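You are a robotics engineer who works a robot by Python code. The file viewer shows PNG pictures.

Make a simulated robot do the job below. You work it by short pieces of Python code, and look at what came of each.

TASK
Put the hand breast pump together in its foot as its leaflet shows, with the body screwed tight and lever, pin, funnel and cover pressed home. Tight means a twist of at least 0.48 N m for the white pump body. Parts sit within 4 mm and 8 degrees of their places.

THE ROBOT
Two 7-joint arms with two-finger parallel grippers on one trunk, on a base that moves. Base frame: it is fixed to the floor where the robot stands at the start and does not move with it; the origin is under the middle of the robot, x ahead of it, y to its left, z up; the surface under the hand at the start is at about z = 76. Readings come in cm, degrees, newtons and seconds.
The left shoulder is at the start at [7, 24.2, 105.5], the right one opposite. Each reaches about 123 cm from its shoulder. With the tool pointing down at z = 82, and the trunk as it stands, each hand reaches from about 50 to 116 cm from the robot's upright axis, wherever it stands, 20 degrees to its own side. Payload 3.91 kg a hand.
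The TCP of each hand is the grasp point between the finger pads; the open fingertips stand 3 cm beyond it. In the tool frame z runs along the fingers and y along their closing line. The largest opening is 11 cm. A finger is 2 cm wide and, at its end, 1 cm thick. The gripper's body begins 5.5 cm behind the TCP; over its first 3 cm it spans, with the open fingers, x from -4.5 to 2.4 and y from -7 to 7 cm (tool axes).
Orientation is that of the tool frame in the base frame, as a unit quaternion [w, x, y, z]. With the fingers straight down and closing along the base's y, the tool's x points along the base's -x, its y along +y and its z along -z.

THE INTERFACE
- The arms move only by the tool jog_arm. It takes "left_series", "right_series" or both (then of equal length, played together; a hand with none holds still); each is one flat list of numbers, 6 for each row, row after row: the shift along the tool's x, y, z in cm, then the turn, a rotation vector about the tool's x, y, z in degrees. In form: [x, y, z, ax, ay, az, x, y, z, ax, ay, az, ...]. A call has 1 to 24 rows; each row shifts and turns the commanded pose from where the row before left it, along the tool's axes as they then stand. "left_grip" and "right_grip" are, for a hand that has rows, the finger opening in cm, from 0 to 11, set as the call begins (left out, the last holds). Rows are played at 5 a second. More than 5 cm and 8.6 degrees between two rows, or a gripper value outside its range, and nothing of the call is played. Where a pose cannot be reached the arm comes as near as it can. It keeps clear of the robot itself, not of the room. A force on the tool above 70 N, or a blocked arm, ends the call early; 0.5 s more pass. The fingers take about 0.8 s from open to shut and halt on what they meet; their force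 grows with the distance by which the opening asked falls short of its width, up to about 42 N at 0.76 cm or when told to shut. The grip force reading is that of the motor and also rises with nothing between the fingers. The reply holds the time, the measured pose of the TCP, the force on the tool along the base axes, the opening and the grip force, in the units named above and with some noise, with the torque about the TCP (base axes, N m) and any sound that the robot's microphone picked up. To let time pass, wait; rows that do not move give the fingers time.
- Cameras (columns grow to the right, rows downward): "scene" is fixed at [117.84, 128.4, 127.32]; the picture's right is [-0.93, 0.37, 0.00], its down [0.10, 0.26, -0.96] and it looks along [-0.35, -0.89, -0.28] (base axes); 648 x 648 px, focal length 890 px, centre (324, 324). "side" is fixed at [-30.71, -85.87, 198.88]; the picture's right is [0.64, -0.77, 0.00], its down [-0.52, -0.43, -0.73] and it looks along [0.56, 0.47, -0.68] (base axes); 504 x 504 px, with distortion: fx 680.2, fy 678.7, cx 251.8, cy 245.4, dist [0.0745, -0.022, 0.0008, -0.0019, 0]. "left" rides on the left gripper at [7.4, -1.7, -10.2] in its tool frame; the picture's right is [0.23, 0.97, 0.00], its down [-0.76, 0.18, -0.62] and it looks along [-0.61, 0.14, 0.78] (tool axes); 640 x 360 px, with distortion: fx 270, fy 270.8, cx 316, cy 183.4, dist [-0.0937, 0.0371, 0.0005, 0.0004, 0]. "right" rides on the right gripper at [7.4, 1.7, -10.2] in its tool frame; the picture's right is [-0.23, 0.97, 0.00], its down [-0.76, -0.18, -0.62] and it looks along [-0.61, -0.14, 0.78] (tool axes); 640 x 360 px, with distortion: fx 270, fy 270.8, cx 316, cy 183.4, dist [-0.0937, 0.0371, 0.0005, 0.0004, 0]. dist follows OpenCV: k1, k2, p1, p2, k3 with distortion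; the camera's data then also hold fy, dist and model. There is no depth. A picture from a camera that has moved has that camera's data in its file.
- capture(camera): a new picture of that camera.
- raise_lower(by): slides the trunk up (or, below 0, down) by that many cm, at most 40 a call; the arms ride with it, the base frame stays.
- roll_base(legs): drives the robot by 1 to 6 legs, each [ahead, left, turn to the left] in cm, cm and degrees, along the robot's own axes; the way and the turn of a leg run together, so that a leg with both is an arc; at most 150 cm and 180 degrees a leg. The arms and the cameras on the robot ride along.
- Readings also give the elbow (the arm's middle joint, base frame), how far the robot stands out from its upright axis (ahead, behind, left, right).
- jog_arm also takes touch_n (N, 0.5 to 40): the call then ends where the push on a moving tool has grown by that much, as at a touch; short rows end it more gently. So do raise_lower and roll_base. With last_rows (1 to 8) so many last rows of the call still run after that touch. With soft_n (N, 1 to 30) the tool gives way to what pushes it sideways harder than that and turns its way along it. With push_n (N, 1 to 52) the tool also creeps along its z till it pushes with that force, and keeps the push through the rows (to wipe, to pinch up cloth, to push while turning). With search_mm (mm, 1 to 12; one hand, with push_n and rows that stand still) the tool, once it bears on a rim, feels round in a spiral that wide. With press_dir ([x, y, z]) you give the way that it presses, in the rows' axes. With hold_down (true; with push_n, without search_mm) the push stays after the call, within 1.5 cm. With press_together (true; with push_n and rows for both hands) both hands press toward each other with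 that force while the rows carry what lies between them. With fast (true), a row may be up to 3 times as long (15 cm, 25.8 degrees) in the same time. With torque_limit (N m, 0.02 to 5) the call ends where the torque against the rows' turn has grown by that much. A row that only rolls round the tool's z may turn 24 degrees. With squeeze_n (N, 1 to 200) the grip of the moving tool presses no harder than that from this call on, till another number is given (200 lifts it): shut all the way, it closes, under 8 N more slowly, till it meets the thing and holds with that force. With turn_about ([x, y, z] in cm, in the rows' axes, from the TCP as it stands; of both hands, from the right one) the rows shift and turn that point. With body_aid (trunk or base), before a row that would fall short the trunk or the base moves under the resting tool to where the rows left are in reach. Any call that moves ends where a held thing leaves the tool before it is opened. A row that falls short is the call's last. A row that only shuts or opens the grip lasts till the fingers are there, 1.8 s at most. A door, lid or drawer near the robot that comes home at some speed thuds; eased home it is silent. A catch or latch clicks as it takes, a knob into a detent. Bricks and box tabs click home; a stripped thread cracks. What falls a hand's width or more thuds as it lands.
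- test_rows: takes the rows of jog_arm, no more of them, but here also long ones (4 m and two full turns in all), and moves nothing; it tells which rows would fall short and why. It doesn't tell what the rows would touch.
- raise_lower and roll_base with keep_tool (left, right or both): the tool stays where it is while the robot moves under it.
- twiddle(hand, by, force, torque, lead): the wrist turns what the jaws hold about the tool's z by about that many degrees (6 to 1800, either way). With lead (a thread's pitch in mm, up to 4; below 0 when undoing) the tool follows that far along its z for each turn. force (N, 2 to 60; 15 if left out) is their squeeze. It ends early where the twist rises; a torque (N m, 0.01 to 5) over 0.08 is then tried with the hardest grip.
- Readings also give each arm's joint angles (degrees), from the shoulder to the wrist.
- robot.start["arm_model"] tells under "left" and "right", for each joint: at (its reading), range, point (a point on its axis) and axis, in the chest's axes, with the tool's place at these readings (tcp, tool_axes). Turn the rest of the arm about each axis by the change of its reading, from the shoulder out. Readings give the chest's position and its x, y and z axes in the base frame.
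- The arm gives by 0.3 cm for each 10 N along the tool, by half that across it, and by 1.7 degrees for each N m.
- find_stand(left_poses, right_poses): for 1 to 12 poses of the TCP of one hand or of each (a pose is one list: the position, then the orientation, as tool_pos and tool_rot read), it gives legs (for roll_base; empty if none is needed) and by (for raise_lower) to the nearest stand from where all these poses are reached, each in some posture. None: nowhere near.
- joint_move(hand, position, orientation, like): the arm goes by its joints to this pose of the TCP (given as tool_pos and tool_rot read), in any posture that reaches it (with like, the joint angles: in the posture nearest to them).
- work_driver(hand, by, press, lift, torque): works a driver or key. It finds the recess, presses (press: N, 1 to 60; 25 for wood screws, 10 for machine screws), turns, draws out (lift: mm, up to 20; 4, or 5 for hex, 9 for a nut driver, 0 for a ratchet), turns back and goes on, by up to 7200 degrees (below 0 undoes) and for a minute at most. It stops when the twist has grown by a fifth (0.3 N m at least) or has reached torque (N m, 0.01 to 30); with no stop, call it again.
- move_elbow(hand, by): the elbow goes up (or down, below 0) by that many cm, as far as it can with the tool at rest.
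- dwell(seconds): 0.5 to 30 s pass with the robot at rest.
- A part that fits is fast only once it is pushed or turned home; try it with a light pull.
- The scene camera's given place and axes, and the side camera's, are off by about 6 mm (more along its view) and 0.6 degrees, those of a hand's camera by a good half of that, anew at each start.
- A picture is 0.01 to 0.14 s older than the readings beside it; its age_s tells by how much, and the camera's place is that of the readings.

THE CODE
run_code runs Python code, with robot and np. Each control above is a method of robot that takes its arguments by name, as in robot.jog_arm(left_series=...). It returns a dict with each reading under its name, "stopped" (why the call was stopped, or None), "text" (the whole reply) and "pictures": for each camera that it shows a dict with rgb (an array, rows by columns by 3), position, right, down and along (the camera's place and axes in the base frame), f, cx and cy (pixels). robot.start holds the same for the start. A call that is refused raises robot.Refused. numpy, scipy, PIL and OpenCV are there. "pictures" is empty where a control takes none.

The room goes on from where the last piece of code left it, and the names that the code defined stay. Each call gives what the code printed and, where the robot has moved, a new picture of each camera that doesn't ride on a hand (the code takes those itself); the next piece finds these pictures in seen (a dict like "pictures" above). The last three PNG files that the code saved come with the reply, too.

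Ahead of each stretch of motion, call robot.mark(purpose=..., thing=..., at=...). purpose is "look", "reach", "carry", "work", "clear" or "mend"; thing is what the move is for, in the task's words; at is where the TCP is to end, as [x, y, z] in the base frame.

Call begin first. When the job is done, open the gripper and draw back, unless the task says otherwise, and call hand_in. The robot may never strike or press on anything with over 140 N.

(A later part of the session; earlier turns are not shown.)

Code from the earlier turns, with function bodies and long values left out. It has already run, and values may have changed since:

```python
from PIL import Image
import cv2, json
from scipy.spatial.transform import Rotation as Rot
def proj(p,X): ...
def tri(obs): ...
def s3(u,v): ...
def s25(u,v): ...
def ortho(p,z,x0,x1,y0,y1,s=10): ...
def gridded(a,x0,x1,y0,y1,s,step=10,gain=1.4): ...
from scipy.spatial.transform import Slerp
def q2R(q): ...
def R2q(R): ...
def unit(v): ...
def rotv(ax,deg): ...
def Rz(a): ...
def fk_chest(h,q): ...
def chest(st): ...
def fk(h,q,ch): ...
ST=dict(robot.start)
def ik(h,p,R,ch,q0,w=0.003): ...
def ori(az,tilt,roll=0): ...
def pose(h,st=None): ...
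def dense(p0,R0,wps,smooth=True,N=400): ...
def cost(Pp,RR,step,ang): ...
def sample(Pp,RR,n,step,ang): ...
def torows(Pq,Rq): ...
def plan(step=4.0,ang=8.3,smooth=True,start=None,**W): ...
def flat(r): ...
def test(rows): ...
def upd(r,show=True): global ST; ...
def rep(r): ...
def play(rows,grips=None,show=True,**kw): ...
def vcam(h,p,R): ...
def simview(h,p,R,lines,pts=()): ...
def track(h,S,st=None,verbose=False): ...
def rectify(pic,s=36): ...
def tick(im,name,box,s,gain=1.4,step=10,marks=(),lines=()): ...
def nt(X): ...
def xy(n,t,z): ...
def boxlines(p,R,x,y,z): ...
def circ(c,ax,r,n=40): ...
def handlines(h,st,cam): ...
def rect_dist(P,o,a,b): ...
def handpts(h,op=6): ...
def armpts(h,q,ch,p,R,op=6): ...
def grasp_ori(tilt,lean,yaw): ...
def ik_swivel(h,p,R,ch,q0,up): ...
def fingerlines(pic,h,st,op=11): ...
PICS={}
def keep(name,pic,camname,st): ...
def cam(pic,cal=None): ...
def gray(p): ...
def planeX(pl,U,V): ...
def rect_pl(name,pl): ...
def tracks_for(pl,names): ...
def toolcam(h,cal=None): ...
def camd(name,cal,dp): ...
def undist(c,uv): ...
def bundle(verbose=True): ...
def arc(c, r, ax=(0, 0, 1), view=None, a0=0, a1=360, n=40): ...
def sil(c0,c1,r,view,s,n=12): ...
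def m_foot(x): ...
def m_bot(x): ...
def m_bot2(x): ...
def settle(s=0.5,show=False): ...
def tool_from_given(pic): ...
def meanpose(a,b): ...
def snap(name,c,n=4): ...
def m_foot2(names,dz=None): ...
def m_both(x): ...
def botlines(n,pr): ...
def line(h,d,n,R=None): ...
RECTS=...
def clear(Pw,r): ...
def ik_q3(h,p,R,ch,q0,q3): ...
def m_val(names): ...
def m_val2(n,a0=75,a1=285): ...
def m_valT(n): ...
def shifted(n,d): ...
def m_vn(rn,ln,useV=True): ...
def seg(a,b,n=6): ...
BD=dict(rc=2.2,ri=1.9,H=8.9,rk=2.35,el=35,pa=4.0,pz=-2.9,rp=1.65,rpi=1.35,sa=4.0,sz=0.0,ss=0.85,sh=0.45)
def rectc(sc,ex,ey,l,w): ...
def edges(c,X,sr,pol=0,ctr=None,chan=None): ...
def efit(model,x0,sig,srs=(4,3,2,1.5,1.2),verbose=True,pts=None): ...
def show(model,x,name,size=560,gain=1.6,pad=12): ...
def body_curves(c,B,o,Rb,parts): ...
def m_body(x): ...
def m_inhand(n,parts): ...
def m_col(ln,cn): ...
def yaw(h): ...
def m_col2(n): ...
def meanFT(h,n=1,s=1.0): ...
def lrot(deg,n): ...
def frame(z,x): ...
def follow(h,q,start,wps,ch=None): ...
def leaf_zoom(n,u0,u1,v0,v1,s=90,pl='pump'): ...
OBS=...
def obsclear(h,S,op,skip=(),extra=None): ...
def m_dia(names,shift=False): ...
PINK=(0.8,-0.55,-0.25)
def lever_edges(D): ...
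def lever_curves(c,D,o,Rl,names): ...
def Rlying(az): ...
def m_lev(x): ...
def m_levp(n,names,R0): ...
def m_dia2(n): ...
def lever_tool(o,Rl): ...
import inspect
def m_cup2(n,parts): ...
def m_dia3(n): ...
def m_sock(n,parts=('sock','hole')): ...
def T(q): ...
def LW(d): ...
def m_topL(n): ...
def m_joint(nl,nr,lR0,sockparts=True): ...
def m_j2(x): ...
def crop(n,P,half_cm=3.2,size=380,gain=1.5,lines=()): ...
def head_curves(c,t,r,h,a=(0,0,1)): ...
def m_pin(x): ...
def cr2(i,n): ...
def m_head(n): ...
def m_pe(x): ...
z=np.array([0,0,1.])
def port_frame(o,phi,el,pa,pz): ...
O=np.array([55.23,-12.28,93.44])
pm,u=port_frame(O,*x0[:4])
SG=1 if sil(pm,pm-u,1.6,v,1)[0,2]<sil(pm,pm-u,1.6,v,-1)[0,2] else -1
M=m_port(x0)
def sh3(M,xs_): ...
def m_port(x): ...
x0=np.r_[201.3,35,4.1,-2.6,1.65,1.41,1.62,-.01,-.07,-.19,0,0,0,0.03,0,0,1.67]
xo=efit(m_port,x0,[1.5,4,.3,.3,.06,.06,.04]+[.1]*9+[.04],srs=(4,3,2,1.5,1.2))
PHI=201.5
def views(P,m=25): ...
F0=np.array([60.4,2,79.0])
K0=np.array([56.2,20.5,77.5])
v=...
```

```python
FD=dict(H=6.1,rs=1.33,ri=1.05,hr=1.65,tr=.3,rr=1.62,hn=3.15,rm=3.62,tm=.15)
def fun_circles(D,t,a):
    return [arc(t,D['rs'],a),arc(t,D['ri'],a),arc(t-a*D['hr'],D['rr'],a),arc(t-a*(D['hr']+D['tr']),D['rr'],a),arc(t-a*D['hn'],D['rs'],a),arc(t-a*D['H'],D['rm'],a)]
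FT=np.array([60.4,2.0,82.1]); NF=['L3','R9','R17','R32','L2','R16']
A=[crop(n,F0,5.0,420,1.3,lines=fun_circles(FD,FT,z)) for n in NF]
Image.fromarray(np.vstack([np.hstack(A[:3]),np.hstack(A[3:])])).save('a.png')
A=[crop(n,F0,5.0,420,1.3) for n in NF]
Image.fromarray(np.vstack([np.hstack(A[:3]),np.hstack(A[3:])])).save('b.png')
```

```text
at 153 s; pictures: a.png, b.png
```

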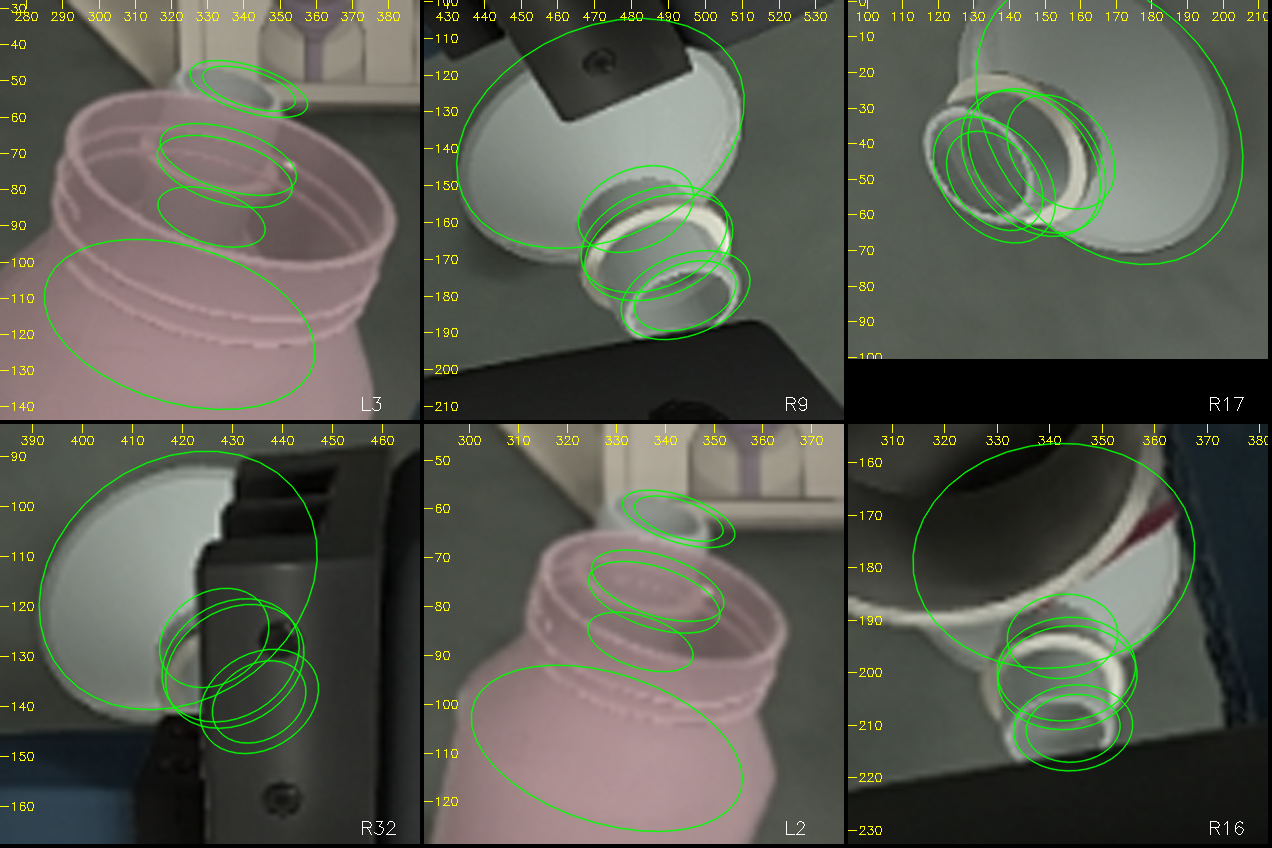

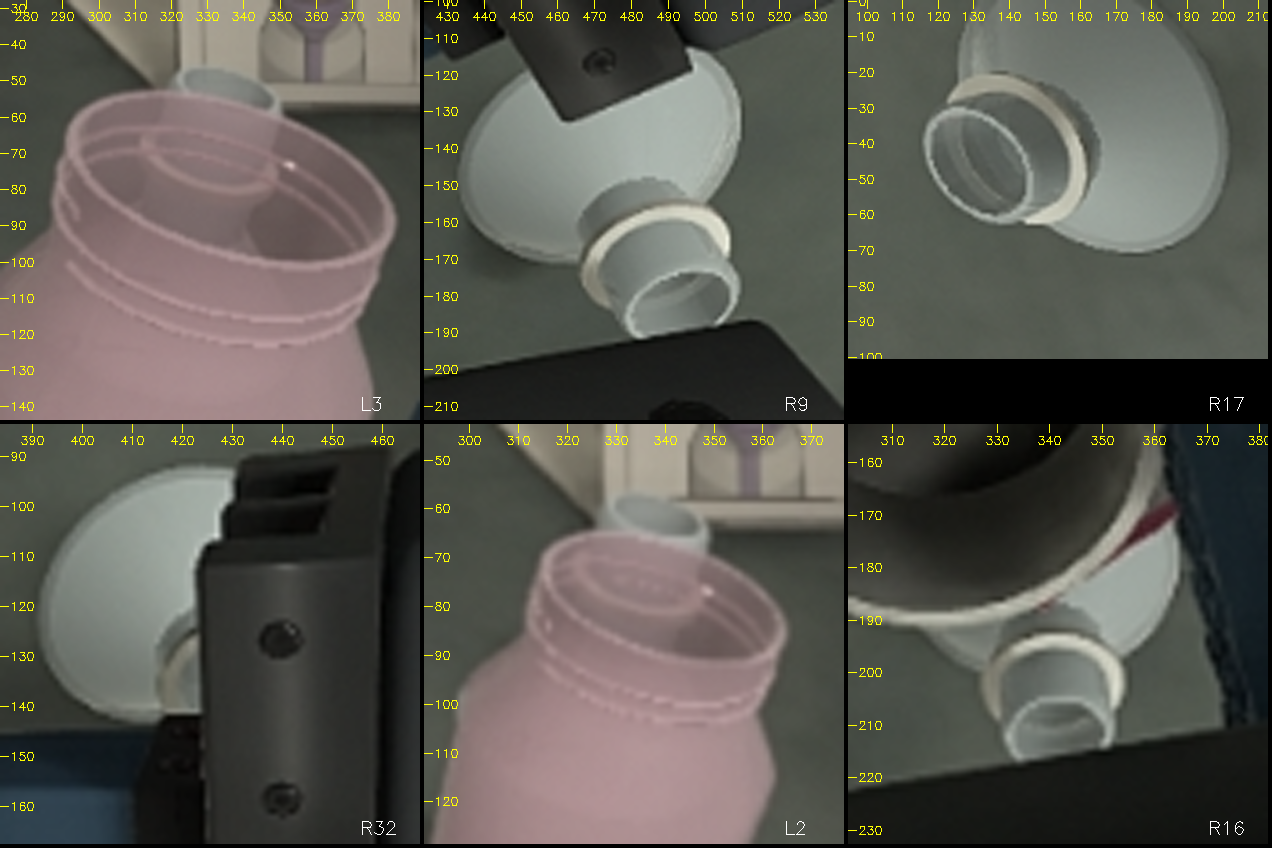

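```python
def fun_curves(c,D,t,a,parts):
    v=c['position']; a=unit(a); out=[]
    for k in parts:
        ar=None
        if isinstance(k,tuple): k,*ar=k
        if k=='tipout': out+=[(arc(t,D['rt'],a,v,*(ar or (100,260)),20),1,t)]
        if k=='tipin': out+=[(arc(t,D['ri'],a,v,*(ar or (0,360)),24),-1,t)]
        if k=='sp': out+=[(sil(t-.5*a,t-1.2*a,D['rs'],v,s,5),1,t-a) for s in (ar or (1,-1))]
        if k=='ring': q=t-a*D['hr']; out+=[(arc(q,D['rr'],a,v,*(ar or (-100,100)),20),1,q,[.9,0,-.4])]
        if k=='ringin': q=t-a*D['hr']; out+=[(arc(q,D['rs'],a,v,*(ar or (-70,70)),16),-1,q)]
        if k=='neck': q=t-a*D['hn']; out+=[(arc(q,D['rn'],a,v,*(ar or (-70,70)),16),-1,q)]
        if k=='mouth': q=t-a*D['H']; out+=[(arc(q,D['rm'],a,v,*(ar or (-100,100)),24),1,q)]
    return [(c,)+m for m in out]
t0=tri([(cam('L3'),(335.5,54)),(cam('R9'),(492.5,182)),(cam('R17'),(131.5,46)),(cam('L2'),(338.5,62))]); print(t0)
```

```text
(array([60.78,  2.22, 81.86]), [0.09, 0.08, 0.09, 0.04])
at 153 s; pictures: none, as the robot has not moved
```

```python
FK=['rt','ri','rs','hr','rr','hn','rn','rm']
VF=[('R9',[('tipout',-100,100),('tipin',-110,110),'sp','ring','ringin','neck',('mouth',50,130),('mouth',-130,-45)]),('R17',[('tipout',80,280),'tipin','ring','ringin','neck',('mouth',-10,110)]),('R19',[('tipout',80,280),'tipin','ring','ringin','neck',('mouth',-110,110)]),('L3',[('tipout',100,260)]),('L2',[('tipout',100,260)]),('R32',[('mouth',-110,-10)])]
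def m_fun(x):
    D=dict(zip(FK,x[3:11])); D['H']=x[2]-76.0; out=[]
    for i,(n,ps) in enumerate(VF): out+=fun_curves(shifted(n,x[11+3*i:14+3*i]),D,x[:3],z,ps)
    return out
x0=np.r_[t0[0],1.25,1.08,1.33,1.55,1.62,2.95,1.33,3.55,np.zeros(18)]
xf=efit(m_fun,x0,[.2,.2,.2,.08,.08,.08,.2,.08,.2,.08,.15]+[.08]*18,srs=(3,2,1.5,1.2))
def crm(n,P,half,size,M,gain=1.3):
    c=cam(n); uv=proj(c,P)[0]; d=(np.array(P)-c['position'])@c['along']; h=max(int(round(half*c['f']/d)),8)
    H,W=c['rgb'].shape[:2]; u,v=int(uv[0]),int(uv[1]); box=(max(u-h,0),max(v-h,0),min(u+h,W),min(v+h,H))
    a=tick(PICS[n],None,box,size/(2*h),gain,step=10,lines=[proj(m[0],m[1]) for m in M if m[0]['rgb'] is c['rgb']]); o=np.zeros((size+4,size+4,3),np.uint8); o[:a.shape[0],:a.shape[1]]=a[:size+4,:size+4]
    cv2.putText(o,n,(size-60,size-10),0,0.6,(255,255,255),1); return o
M=m_fun(xf); A=[crm(n,F0+[.4,.2,0],4.8,420,M) for n,_ in VF]
Image.fromarray(np.vstack([np.hstack(A[:3]),np.hstack(A[3:])])).save('a.png')
```

```text
fit [60.79, 2.18, 81.94, 1.2, 1.03, 1.29, 1.59, 1.65, 3.17, 1.3, 3.59, -0.02, 0.02, -0.03, 0.03, -0.09, -0.02, 0.01, 0.03, 0.04, -0.0, 0.01, -0.01, -0.07, -0.03, -0.04, 0.03, 0.06, 0.03] med px 0.13
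at 153 s; pictures: a.png
```

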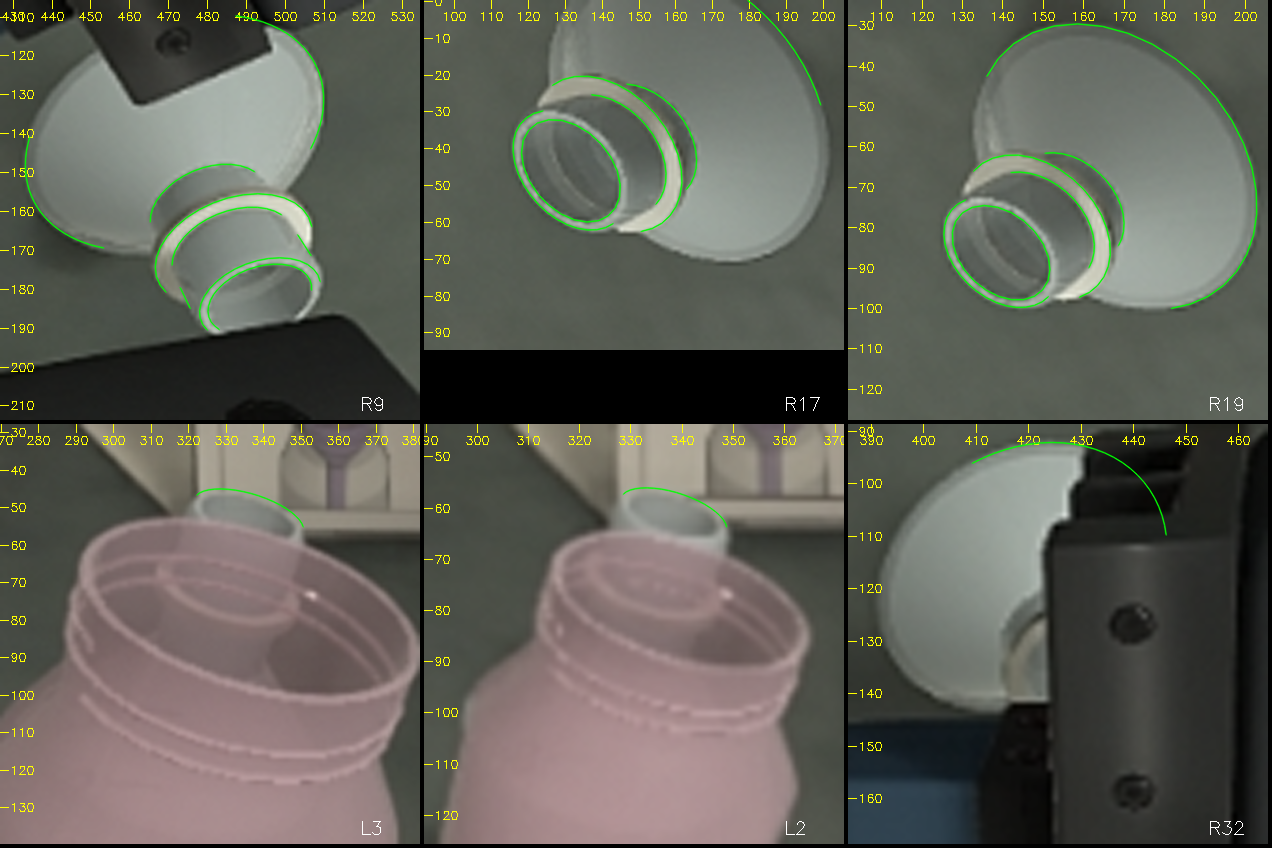

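```python
FD=dict(zip(FK,xf[3:11])); FD['H']=xf[2]-76; FT=xf[:3].copy(); OBS['funnel']=(FT[0],FT[1],3.7,82.1); OBS['pin']=(41.7,-26.2,2.9,78.3)
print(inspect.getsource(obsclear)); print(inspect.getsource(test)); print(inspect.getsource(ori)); print(RECTS)
print(ST['left_joint angles'], [ (j['range']) for j in robot.start['arm_model']['left']['joints']] if 'joints' in robot.start['arm_model']['left'] else robot.start['arm_model']['left'])
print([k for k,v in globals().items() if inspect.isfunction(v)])
```

```text
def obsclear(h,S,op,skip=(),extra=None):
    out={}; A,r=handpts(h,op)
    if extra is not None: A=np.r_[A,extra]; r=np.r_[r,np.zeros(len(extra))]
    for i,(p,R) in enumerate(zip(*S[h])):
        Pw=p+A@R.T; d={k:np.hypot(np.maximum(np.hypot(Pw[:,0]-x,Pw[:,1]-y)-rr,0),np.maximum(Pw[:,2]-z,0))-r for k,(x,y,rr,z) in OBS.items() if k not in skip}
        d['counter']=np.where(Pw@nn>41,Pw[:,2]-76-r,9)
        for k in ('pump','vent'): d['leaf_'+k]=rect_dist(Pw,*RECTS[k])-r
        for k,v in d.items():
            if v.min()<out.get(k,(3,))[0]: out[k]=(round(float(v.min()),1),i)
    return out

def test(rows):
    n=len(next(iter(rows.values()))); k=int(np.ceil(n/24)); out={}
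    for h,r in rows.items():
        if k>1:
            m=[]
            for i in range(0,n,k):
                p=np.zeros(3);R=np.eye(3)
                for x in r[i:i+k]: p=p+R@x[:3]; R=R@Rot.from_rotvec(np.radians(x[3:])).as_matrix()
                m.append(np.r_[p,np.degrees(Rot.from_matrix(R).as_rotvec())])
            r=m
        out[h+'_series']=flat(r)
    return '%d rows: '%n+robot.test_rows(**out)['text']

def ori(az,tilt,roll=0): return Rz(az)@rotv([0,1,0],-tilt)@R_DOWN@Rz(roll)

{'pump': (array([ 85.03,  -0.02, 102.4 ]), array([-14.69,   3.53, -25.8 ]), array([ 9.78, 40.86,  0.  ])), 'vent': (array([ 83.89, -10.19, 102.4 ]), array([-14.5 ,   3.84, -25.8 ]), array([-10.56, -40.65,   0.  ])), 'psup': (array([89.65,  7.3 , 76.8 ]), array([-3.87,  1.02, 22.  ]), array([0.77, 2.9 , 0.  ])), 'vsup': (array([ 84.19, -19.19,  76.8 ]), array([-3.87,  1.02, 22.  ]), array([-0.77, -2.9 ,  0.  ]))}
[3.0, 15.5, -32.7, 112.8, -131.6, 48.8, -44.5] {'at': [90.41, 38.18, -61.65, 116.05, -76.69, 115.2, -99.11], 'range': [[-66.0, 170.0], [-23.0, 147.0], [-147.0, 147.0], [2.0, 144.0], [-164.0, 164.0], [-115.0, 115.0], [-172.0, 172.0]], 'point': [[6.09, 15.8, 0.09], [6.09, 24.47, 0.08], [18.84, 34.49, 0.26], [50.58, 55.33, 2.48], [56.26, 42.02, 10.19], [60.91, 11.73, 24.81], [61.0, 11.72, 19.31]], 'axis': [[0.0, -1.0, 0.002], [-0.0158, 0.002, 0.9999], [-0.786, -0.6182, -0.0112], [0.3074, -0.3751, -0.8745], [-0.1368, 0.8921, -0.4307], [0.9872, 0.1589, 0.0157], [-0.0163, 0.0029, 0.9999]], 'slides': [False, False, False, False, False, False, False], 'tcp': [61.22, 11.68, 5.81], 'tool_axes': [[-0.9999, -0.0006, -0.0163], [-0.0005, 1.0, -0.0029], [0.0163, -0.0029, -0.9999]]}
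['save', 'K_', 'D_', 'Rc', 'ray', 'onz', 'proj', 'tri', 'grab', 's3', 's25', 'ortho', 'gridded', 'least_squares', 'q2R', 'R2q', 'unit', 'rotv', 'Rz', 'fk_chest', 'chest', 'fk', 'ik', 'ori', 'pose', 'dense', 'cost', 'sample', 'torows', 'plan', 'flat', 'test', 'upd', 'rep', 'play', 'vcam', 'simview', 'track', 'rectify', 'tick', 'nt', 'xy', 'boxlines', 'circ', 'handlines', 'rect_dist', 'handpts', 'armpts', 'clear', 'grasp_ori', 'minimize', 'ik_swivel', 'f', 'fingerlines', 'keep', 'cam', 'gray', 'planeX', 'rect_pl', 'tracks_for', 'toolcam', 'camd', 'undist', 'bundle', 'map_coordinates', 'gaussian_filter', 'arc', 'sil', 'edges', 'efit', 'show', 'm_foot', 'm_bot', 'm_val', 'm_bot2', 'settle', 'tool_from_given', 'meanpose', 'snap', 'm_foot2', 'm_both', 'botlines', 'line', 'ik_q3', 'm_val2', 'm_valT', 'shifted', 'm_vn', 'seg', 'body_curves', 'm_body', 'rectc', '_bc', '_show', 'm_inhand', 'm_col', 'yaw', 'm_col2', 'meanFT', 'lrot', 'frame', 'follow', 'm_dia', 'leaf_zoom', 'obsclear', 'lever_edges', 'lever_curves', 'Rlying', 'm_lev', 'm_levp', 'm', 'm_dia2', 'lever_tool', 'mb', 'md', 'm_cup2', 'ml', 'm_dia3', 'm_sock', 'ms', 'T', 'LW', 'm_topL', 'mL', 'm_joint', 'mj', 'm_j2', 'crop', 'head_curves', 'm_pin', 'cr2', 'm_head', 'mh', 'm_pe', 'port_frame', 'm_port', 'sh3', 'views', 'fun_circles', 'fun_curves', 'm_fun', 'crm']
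at 153 s; pictures: none, as the robot has not moved
```

```python
def boxpts(h,op):
    # denser surface points of a hand, tool frame
    s=1 if h=='right' else -1; Pn=[];Rr=[]
    for y in np.linspace(-6.6,6.6,12):
        for x in np.linspace(-2.4,2.4,5):
            for z_ in np.linspace(-5.5,-10.3,5): Pn.append([x,y,z_]);Rr.append(0)
    for y in np.linspace(-2.5,2.5,5):
        for x in (-3.5,-4.5):
            for z_ in np.linspace(-5.5,-9.5,5): Pn.append([x,y,z_]);Rr.append(0)
    for p_,r_ in (([0,0,-11.5],3.4),([0,0,-13.5],3.4),([0,0,-16],3),([0,0,-19],4.5),([8.2,1.9*s,-11.2],2.2),([5.5,1.2*s,-12.3],1.2)): Pn.append(p_);Rr.append(r_)
    for sy in (-1,1):
        for x in (-1,0,1):
            for z_ in np.linspace(3,-5.5,12):
                for t_ in (0,1.0 if z_>0 else 1.55): Pn.append([x,sy*(op/2+t_),z_]);Rr.append(0)
    return np.array(Pn,float),np.array(Rr,float)
def hh(pl,Rl,ol,pr,Rr,orr):
    A,ra=boxpts('left',ol); B,rb=boxpts('right',orr); A_=pl+A@Rl.T; B_=pr+B@Rr.T
    D=np.linalg.norm(A_[:,None]-B_[None],axis=2)-ra[:,None]-rb[None]; i,j=np.unravel_index(D.argmin(),D.shape); return round(float(D.min()),1),np.round(A[i],1).tolist(),np.round(B[j],1).tolist()
def pumpdist(Pw,r,o,phi):
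    Q=(Pw-o)@Rz(phi); rad=np.hypot(Q[:,0],Q[:,1]); d={}
    cyl=lambda R_,z0,z1:np.hypot(np.maximum(rad-R_,0),np.maximum(np.maximum(z0-Q[:,2],Q[:,2]-z1),0))
    d['cup']=cyl(2.25,-3.5,.3); d['stem']=cyl(1.7,-7,-3); d['bottle']=cyl(2.7,-17.5,-6.5)
    box=lambda lo,hi:np.linalg.norm(np.maximum(np.maximum(np.array(lo)-Q,Q-np.array(hi)),0),axis=1)
    d['lever']=np.minimum(box([-6.4,-1,-1.5],[1,1,2.2]),box([-8,-1,-9.5],[-5.3,1,1.4]))
    return {k:round(float((v-r).min()),1) for k,v in d.items()}
Rb=Rz(PHI); pm,u=port_frame(O,PHI,35,BD['pa'],BD['pz']); ey=Rb[:,1]; vv=np.cross(ey,u); vv=vv if vv[2]<0 else -vv
TL_=75; ZC=1.6; DC=2.47
def fun_tool(tip,a,w):
    zt=-np.cos(np.radians(TL_))*a+np.sin(np.radians(TL_))*unit(w); R=frame(zt,a); return tip-DC*a-ZC*zt,R
prH=np.r_[O[:2],94.55]; RH=ori(PHI-180,0)
q0=np.array(ST['left_joint angles'])
for az in (-40,-50,-60):
    pg,Rg=fun_tool(FT,z,Rz(az)[:,0]); q1,e1,el1=follow('left',q0,pose('left'),[(pg+[0,0,8],Rg),(pg,Rg)])
    print('az',az,np.round(pg,1),np.round(q1),round(e1,2),np.round(el1),obsclear('left',{'left':([pg],[Rg])},5.5,('funnel',)))
pg,Rg=fun_tool(FT,z,Rz(-50)[:,0]); q1,e1,el1=follow('left',q0,pose('left'),[(pg+[0,0,8],Rg),(pg,Rg)])
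for be in (-10,0,10,20,30,40):
    w=np.cos(np.radians(be))*ey+np.sin(np.radians(be))*vv
    pi_,Ri=fun_tool(pm-FD['hr']*u,-u,w); A,ra=boxpts('left',5.0)
    q2,e2,el2=follow('left',q1,(pg,Rg),[(pg+[0,0,8],Rg),(pi_+3*u,Ri),(pi_,Ri)])
    print(be,'z',np.round(Ri[:,2],2),'rot',round(np.degrees(Rot.from_matrix(Rg.T@Ri).magnitude())),np.round(q2),round(e2,2),np.round(el2),hh(pi_,Ri,5.0,prH,RH,4.3),pumpdist(pi_+A@Ri.T,ra,O,PHI))
```

```text
az -40 [59.6  3.2 79.9] [ -11.   14.  -23.  106. -129.   21.  -44.] 0.0 [ 0. 36. 88.] {'cover': (2.2, 0), 'red': (2.1, 0), 'counter': (1.0, 0)}
az -50 [59.8  3.4 79.9] [  -7.   20.  -26.  105. -111.   25.  -57.] 0.0 [ 4. 41. 89.] {'cover': (1.8, 0), 'counter': (1.0, 0)}
az -60 [60.   3.5 79.9] [ -5.  20. -24. 102. -99.  36. -70.] 0.0 [ 6. 41. 89.] {'cover': (1.8, 0), 'counter': (1.0, 0)}
-10 z [ 0.24 -0.93  0.29] rot 127 [-12.  -0. -21. 104. -76.  56.  24.] 0.0 [-1. 23. 87.] (0.5, [1.0, 4.0, -1.6], [1.0, 3.2, 1.5]) {'cup': 0.0, 'stem': 2.2, 'bottle': 2.9, 'lever': 0.9}
0 z [ 0.16 -0.98  0.15] rot 126 [-11.  -2. -19. 106. -88.  63.  36.] 0.0 [-0. 21. 87.] (0.3, [1.0, 4.0, -0.9], [1.0, 2.2, 0.7]) {'cup': 0.0, 'stem': 2.3, 'bottle': 3.0, 'lever': 0.5}
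10 z [ 0.06 -1.    0.01] rot 125 [-10.  -4. -16. 107. -99.  72.  45.] 0.0 [ 1. 19. 87.] (0.2, [0.0, 4.0, -3.2], [1.0, 3.7, -0.1]) {'cup': 0.0, 'stem': 2.3, 'bottle': 3.1, 'lever': 0.2}
20 z [-0.04 -0.99 -0.12] rot 125 [  -8.   -7.  -14.  108. -108.   83.   52.] 0.0 [ 3. 16. 87.] (0.2, [1.0, 2.5, -3.2], [1.0, 3.2, 1.5]) {'cup': 0.0, 'stem': 2.3, 'bottle': 3.2, 'lever': 0.0}
30 z [-0.15 -0.96 -0.25] rot 125 [  -6.  -11.  -12.  108. -116.   94.   57.] 0.0 [ 5. 13. 88.] (0.2, [1.0, 2.5, -4.0], [0.0, 3.2, 0.7]) {'cup': 0.0, 'stem': 2.3, 'bottle': 3.3, 'lever': 0.0}
40 z [-0.26 -0.9  -0.36] rot 126 [  -3.  -12.  -12.  108. -122.  103.   61.] 0.0 [ 8. 12. 88.] (0.1, [-1.2, 4.2, -6.7], [-1.0, 3.7, -3.2]) {'cup': 0.0, 'stem': 2.3, 'bottle': 3.4, 'lever': 0.0}
at 153 s; pictures: none, as the robot has not moved
```

```python
TL_=78; ZC=2.2; DC=2.5
prH,RH=pose('right')
def longrows(start,wps):
    p,R=start; out=[]
    for q,Q in wps: out.append(np.r_[R.T@(q-p),np.degrees(Rot.from_matrix(R.T@Q).as_rotvec())]); p,R=q,Q
    return np.array(out)
pg,Rg=fun_tool(FT,z,Rz(-52)[:,0]); print(pg,obsclear('left',{'left':([pg],[Rg])},5.5,('funnel',)))
q1,e1,el1=follow('left',q0,pose('left'),[(pg+[0,0,8],Rg),(pg,Rg)]); print(np.round(q1),np.round(el1))
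for be in (-20,-10,0):
    w=np.cos(np.radians(be))*ey+np.sin(np.radians(be))*vv
    pi_,Ri=fun_tool(pm-FD['hr']*u,-u,w)
    q2,e2,el2=follow('left',q1,(pg,Rg),[(pg+[0,0,8],Rg),(pi_+3*u,Ri),(pi_,Ri)])
    o=[]
    for op in (3.15,3.8):
        A,ra=boxpts('left',op); o.append(pumpdist(pi_+A@Ri.T,ra,O,PHI)['cup'])
    Pw,r_=armpts('left',q2,chest(ST),pi_,Ri,3.2)
    print(be,'z',np.round(Ri[:,2],2),np.round(q2),round(e2,2),np.round(el2),hh(pi_,Ri,3.8,prH,RH,1.35),o,obsclear('left',{'left':([pi_],[Ri])},3.2,('funnel','pump')),'lowest',round((Pw[:,2]-r_).min(),1))
    print('   ',robot.test_rows(left_series=flat(longrows(pose('left'),[(pg+[0,0,8],Rg),(pg,Rg),(pg+[0,0,8],Rg),(pi_+3*u,Ri),(pi_,Ri)])))['text'][:400])
```

```text
[59.47  3.87 79.89] {'cover': (1.1, 0), 'counter': (0.7, 0)}
[ -8.  20. -25. 104. -99.  26. -69.] [ 4. 41. 89.]
-20 z [ 0.36 -0.85  0.39] [-14.   1. -23. 102. -62.  49.  10.] 0.0 [-3. 24. 87.] (2.4, [1.0, 2.9, 3.0], [1.0, 0.7, 3.0]) [0.3, 0.2] {'red': (0.6, 0), 'counter': (2.2, 0)} lowest 78.0
    every row is in reach
-10 z [ 0.29 -0.92  0.26] [-13.   2. -22. 105. -76.  52.  25.] 0.0 [-2. 24. 87.] (2.4, [1.0, 2.9, 3.0], [1.0, -0.7, 3.0]) [0.3, 0.2] {'red': (2.0, 0)} lowest 78.4
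    every row is in reach
0 z [ 0.2  -0.97  0.12] [-12.  -0. -19. 108. -90.  60.  38.] 0.0 [-1. 23. 87.] (2.0, [1.0, 3.4, -0.1], [1.0, 1.7, 3.0]) [0.2, 0.1] {} lowest 78.8
    every row is in reach
at 153 s; pictures: scene, side
```

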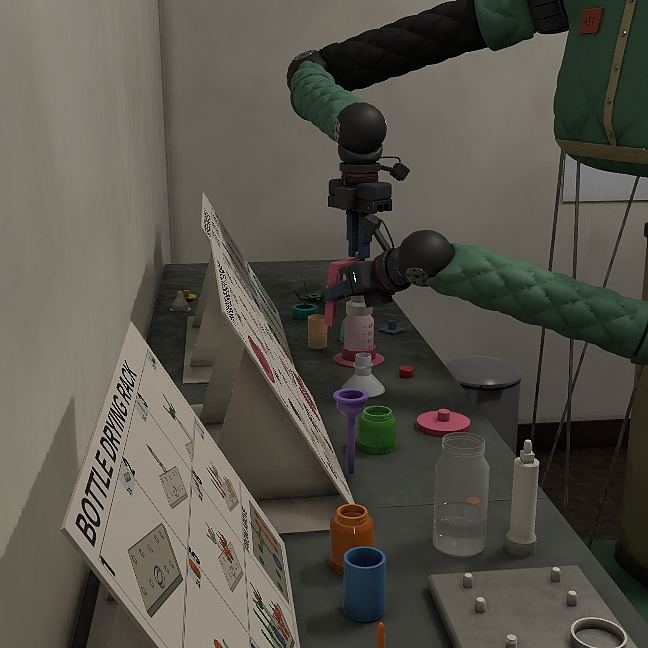

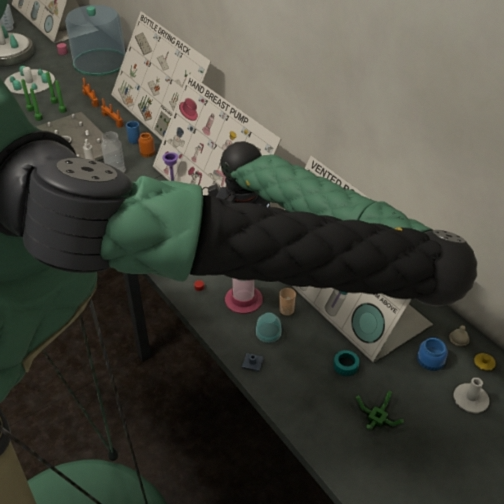

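```python
TL_=77
for az in (-36,-40,-44,-48):
    pg,Rg=fun_tool(FT,z,Rz(az)[:,0]); q1,e1,el1=follow('left',q0,pose('left'),[(pg+[0,0,8],Rg),(pg,Rg)]); Pw,r_=armpts('left',q1,chest(ST),pg,Rg,5)
    print(az,np.round(q1),obsclear('left',{'left':([pg],[Rg])},5.0,('funnel',)),round((Pw[:,2]-r_).min(),1))
pg,Rg=fun_tool(FT,z,Rz(-44)[:,0]); be=-10; w=np.cos(np.radians(be))*ey+np.sin(np.radians(be))*vv; pi_,Ri=fun_tool(pm-FD['hr']*u,-u,w)
pre=[(pg+[0,0,8],Rg),(pg,Rg),(pg+[0,0,8],Rg),(pi_,Ri),(pi_-6*Ri[:,2],Ri)]
KT=np.array([56.2,20.5,78.7])
def cover_test(phi,tk,azk,roll0=180):
    pm2,u2=port_frame(O,phi,35,BD['pa'],BD['pz']); kt=pm2+6.3*u2
    Rk=ori(azk,tk,roll0); pk=KT-[0,0,.7]-2.3*Rk[:,2]
    res=[]
    ey2=Rz(phi)[:,1]; v2=np.cross(ey2,u2); v2=v2 if v2[2]<0 else -v2
    for ga in (-90,-45,0,45,90):
        # cover frame: up -> u2, horizontal approach direction -> rotated -v2 by ga
        h2=np.cos(np.radians(ga))*(-v2)+np.sin(np.radians(ga))*ey2
        Rc_=frame(u2,h2)@frame(z,Rz(azk)[:,0]).T; Rp=Rc_@Rk; pp=kt+Rc_@(pk-KT)
        t=robot.test_rows(left_series=flat(longrows((pi_-6*Ri[:,2],Ri) and pose('left'),[(pk+[0,0,8],Rk),(pk,Rk),(pk+[0,0,16],Rk),(pp+4*u2,Rp),(pp,Rp)])))['text']
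        q,e,el=follow('left',q0,pose('left'),[(pk+[0,0,8],Rk),(pk,Rk),(pk+[0,0,16],Rk),(pp+4*u2,Rp),(pp,Rp)])
        print(phi,tk,azk,ga,'z',np.round(Rp[:,2],2),'rot',round(np.degrees(Rot.from_matrix(Rk.T@Rp).magnitude())),np.round(q),round(e,1),np.round(el),hh(pp,Rp,2.5,prH,RH,1.35)[0],t[:230])
cover_test(PHI,0,-20)
cover_test(PHI,30,-20)
```

```text
-36 [ -13.   13.  -22.  107. -132.   17.  -43.] {'cover': (2.3, 0), 'red': (1.8, 0), 'counter': (0.8, 0)} 76.8
-40 [ -11.   17.  -25.  106. -125.   17.  -46.] {'cover': (1.7, 0), 'red': (2.4, 0), 'counter': (0.8, 0)} 76.8
-44 [  -9.   20.  -27.  105. -117.   18.  -52.] {'cover': (1.4, 0), 'counter': (0.8, 0)} 76.8
-48 [  -8.   21.  -27.  105. -108.   21.  -60.] {'cover': (1.3, 0), 'counter': (0.8, 0)} 76.8
201.5 0 -20 -90 z [ 0.76  0.3  -0.57] rot 137 [  44.   11.  -83.  118. -164.  115.  172.] 18.1 [ 45.  31. 103.] 4.1 left hand would fall short: row 4, 5 (row 4: joint 5, 7 at its end (1 is at the shoulder); short by 14.7 cm and 50.0 degrees; another posture of the arm reaches the last pose; with body_aid the robot looks for a place from which t
201.5 0 -20 -45 z [ 0.76  0.3  -0.57] rot 100 [  62.    5. -111.  116. -164.  115.  172.] 5.3 [ 55.  25. 114.] 5.9 left hand would fall short: row 4, 5 (row 4: joint 6, 7 at its end (1 is at the shoulder); short by 6.7 cm and 17.0 degrees; another posture of the arm reaches the last pose; with body_aid the robot looks for a place from which th
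201.5 0 -20 0 z [ 0.76  0.3  -0.57] rot 68 [  80.   -9. -126.  115. -138.  115.  155.] 0.0 [ 59.  13. 129.] 2.6 every row is in reach
201.5 0 -20 45 z [ 0.76  0.3  -0.57] rot 55 [  83.  -11. -128.  115. -135.  112.  113.] 0.0 [ 59.  11. 132.] 4.4 every row is in reach
201.5 0 -20 90 z [ 0.76  0.3  -0.57] rot 72 [  84.  -12. -129.  115. -133.  111.   70.] 0.0 [ 59.  10. 133.] 4.1 every row is in reach
201.5 30 -20 -90 z [ 0.48  0.73 -0.5 ] rot 137 [  46.    8.  -85.  105. -164.  115.  172.] 24.4 [ 46.  28. 103.] 5.2 left hand would fall short: row 4, 5 (row 4: joint 5 at its end (1 is at the shoulder); short by 37.3 cm and 124.0 degrees; the last pose is in reach with the trunk moved by -5.0 cm; with body_aid the robot looks for a place from 
201.5 30 -20 -45 z [ 0.72  0.66 -0.21] rot 100 [  74.   -7. -123.  102. -147.  115.  172.] 16.9 [ 58.  15. 124.] 6.2 left hand would fall short: row 4, 5 (row 4: joint 5 at its end (1 is at the shoulder); short by 37.3 cm and 90.0 degrees; another posture of the arm reaches the last pose; with body_aid the robot looks for a place from which the 
201.5 30 -20 0 z [ 0.93  0.37 -0.09] rot 68 [  89.  -23. -142.  110. -132.  115.  168.] 6.8 [ 56.   1. 137.] 7.0 left hand would fall short: row 4, 5 (row 4: joint 5 at its end (1 is at the shoulder); short by 36.6 cm and 61.0 degrees; another posture of the arm reaches the last pose; with body_aid the robot looks for a place from which the 
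201.5 30 -20 45 z [ 0.98  0.01 -0.21] rot 55 [  89.  -23. -146.  117. -151.  115.  125.] 1.6 [ 56.   1. 137.] 6.2 left hand would fall short: row 4, 5 (row 4: joint 5 at its end (1 is at the shoulder); short by 34.8 cm and 48.0 degrees; another posture of the arm reaches the last pose; with body_aid the robot looks for a place from which the 
201.5 30 -20 90 z [ 0.84 -0.21 -0.5 ] rot 72 [  95.  -19. -144.  125. -157.   96.   85.] 0.7 [ 58.   5. 143.] 4.1 left hand would fall short: row 4 (row 4: joint 5 at its end (1 is at the shoulder); short by 31.4 cm and 58.0 degrees; another posture of the arm reaches the last pose; with body_aid the robot looks for a place from which the row
at 153 s; pictures: scene, side
```

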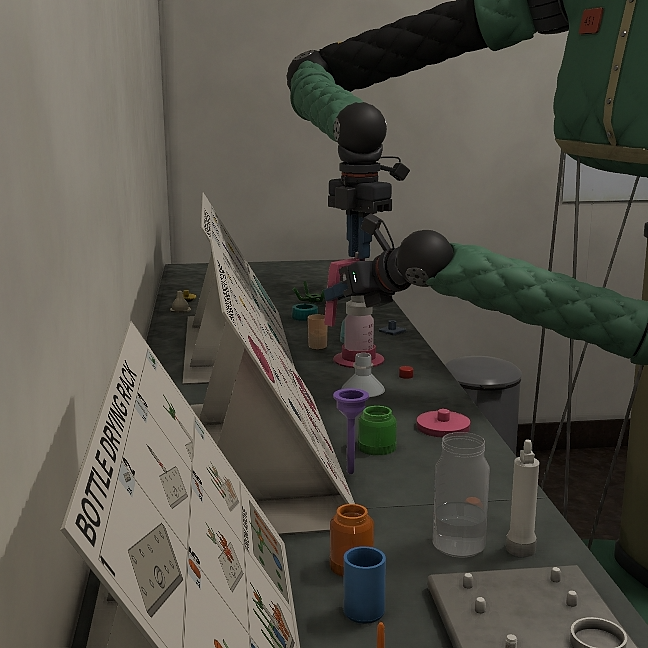

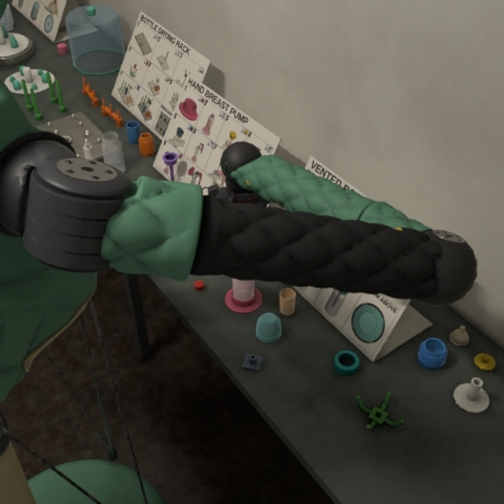

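```python
AZF=-43; pg,Rg=fun_tool(FT,z,Rz(AZF)[:,0])
p,R=pose('left')
ph=pg+[0,0,3.8]-0.6*Rg[:,2]
Rm=Slerp([0,1],Rot.from_matrix([R,Rg]))([.7]).as_matrix()[0]
wl=[(ph+np.array([0,0,4.0])-2.0*Rg[:,2]+[1.5,-3,0],Rm),(ph,Rg)]
st=(p-3.2*R[:,2],R)
rows,S=plan(step=3.0,ang=7,start=dict(left=st),left=wl)
rr=np.vstack([np.zeros(6),[0,0,-1.2,0,0,0],[0,0,-2.0,0,0,0],rows['left']])
print(test(dict(left=rr))); print(np.round(np.array(S['left'][0]),1))
print(obsclear('left',S,4.8,('pump',)))
A,ra=boxpts('left',4.8)
for a_,b_ in [(p,R),(p-1.2*R[:,2],R)]+list(zip(*S['left']))[:4]: print(pumpdist(a_+A@b_.T,ra,O,PHI),hh(a_,b_,4.8,*pose('right'),1.35)[0])
```

```text
8 rows: every row is in reach
[[59.2 -5.2 91.8]
 [59.1 -2.9 90.8]
 [59.  -0.6 89.7]
 [58.9  1.7 88.5]
 [58.8  3.1 86.3]
 [58.8  4.  83.9]]
{'funnel': (0.1, 5)}
{'cup': 0.8, 'stem': 1.4, 'bottle': 1.2, 'lever': 0.8} 2.5
{'cup': 0.8, 'stem': 1.4, 'bottle': 1.6, 'lever': 0.8} 3.0
{'cup': 1.3, 'stem': 1.9, 'bottle': 2.8, 'lever': 1.2} 4.2
{'cup': 3.3, 'stem': 3.9, 'bottle': 3.8, 'lever': 3.0} 6.1
{'cup': 5.5, 'stem': 6.0, 'bottle': 5.5, 'lever': 4.8} 8.1
{'cup': 7.8, 'stem': 8.2, 'bottle': 7.3, 'lever': 6.7} 10.3
at 153 s; pictures: scene, side
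```

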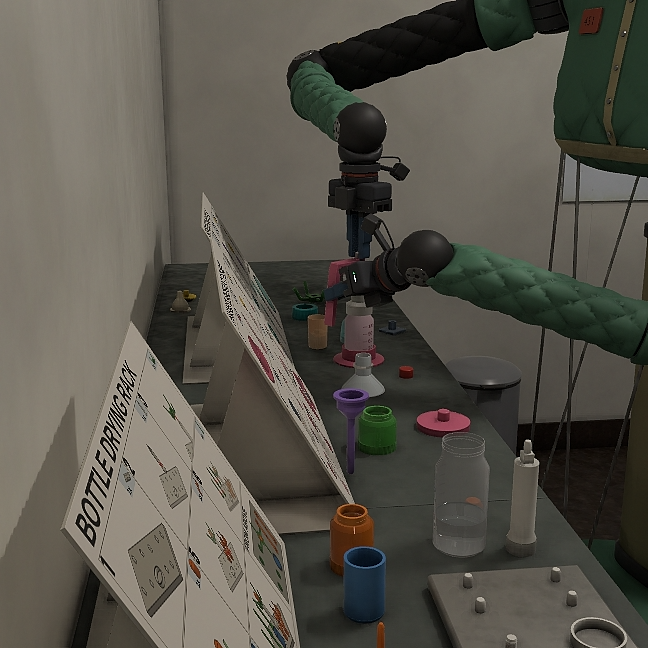

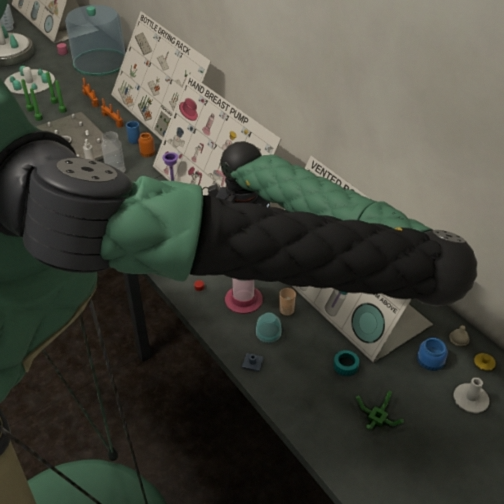

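```python
robot.mark(purpose='reach',thing='funnel',at=[float(v) for v in pg])
r=play(dict(left=rr),grips=dict(left=4.7))
snap('L34','left'); snap('R33','right')
tick(PICS['L34'],'a.png',(220,70,430,250),5,1.4)
tick(PICS['R33'],'b.png',(240,0,400,200),4,1.6)
```

```text
t 155.8 stopped: None
  left [58.75, 4.26, 83.83] [0.227, 0.728, -0.289, 0.579] F [0.3, -1.0, 0.1] T [0.02, 0.01, -0.01] open 4.67 0.1 q [-11.8, 17.2, -22.6, 111.3, -124.2, 23.0, -46.6]
  right [55.31, -12.17, 98.07] [-0.001, -0.186, 0.983, -0.001] F [0.2, -0.2, 2.2] T [-0.06, 0.03, -0.01] open 1.35 30.1 q [67.7, 45.7, -94.4, 125.2, -114.8, 82.9, -119.7]
   left joints allow a turn about the tool's z of: [180.0, -70.0]
at 156 s; pictures: scene, side, a.png, b.png
```

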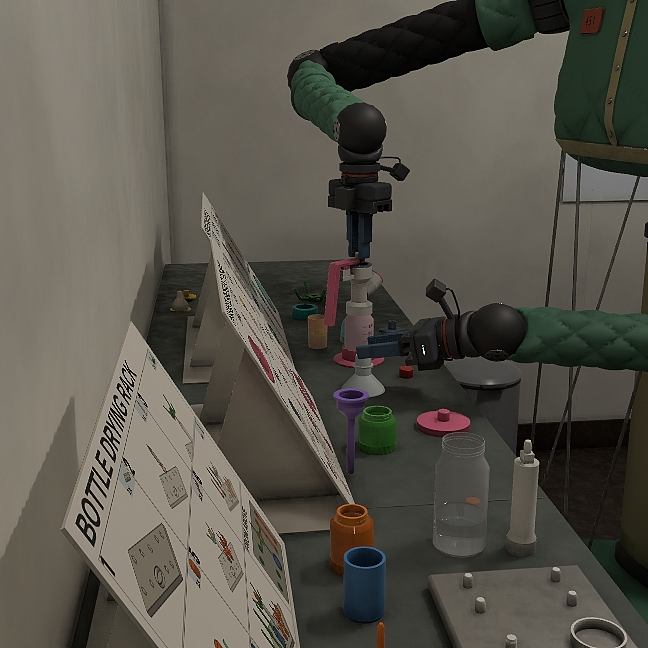

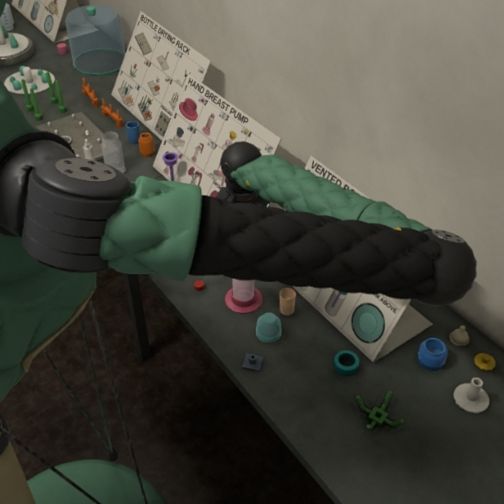

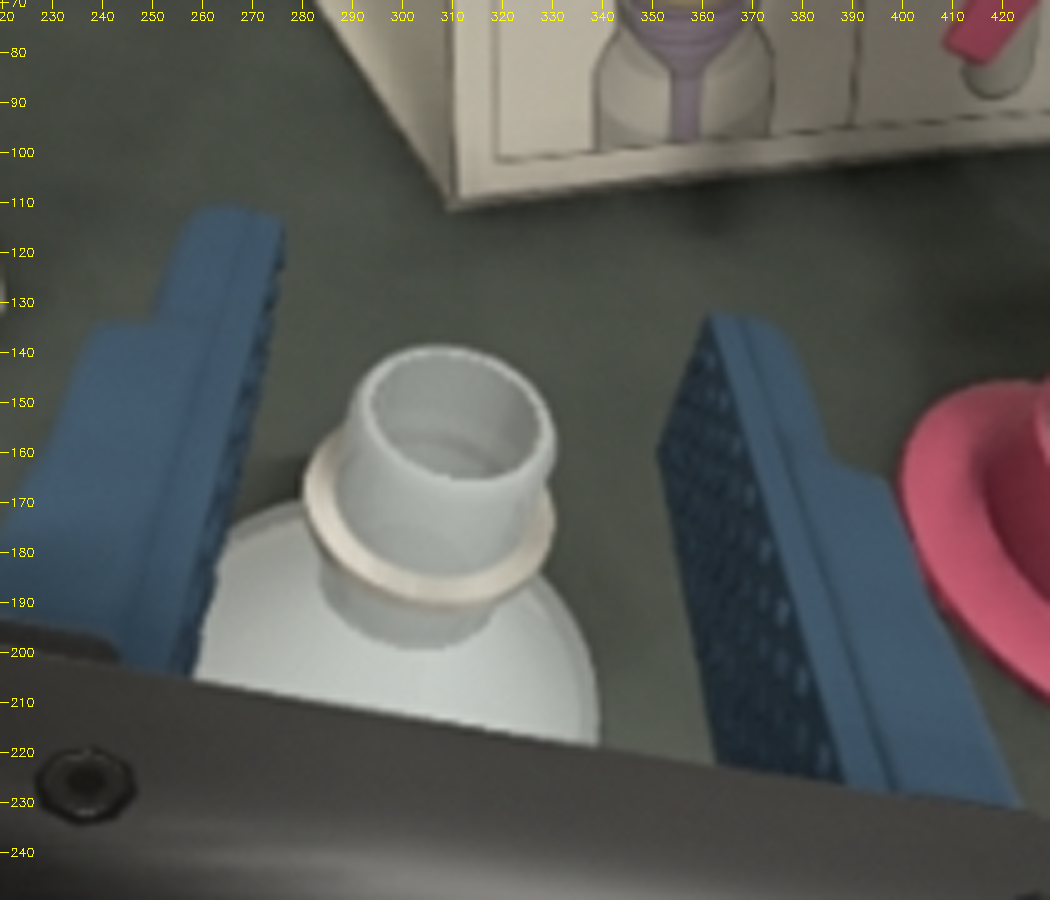

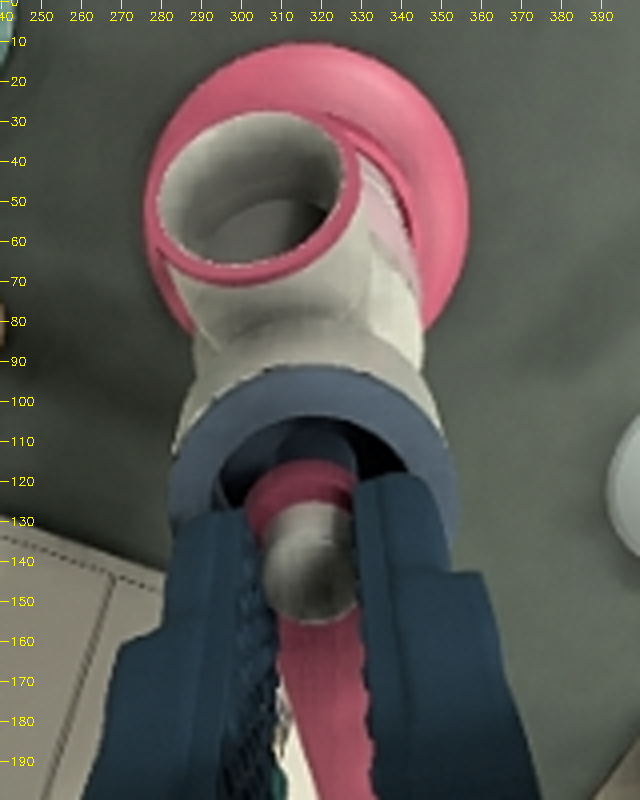

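```python
def m_f1(n,ps,free=FK):
    def m(x):
        D=dict(FD); D.update(zip(free,x[5:])); return fun_curves(cam(n),D,x[:3],[x[3],x[4],1],ps)
    return m
ps=[('tipout',110,250),'tipin','sp',('ring',-105,105),'ringin',('neck',-55,55),('mouth',75,125),('mouth',-168,-150)]
mf=m_f1('L34',ps); x0=np.r_[FT,0,0,[FD[k] for k in FK]]
xg=efit(mf,x0,[.3,.3,.15,.003,.003]+[.02,.02,.02,.04,.01,.05,.02,.02],srs=(6,4,3,2,1.5,1.2))
tick(PICS['L34'],'a.png',(250,125,360,230),9,1.4,lines=[proj(m[0],m[1]) for m in mf(xg)])
p,R=PICS['L34']['tool']; print(p,PICS['L34']['tool_read'][0],'tip in tool',R.T@(xg[:3]-p))
```

```text
fit [60.86, 2.27, 81.83, 0.0, 0.0, 1.21, 1.03, 1.29, 1.57, 1.65, 3.15, 1.3, 3.58] med px 0.1
[58.7   4.26 83.79] [58.75  4.26 83.83] tip in tool [-1.25 -0.02  3.31]
at 156 s; pictures: a.png
```

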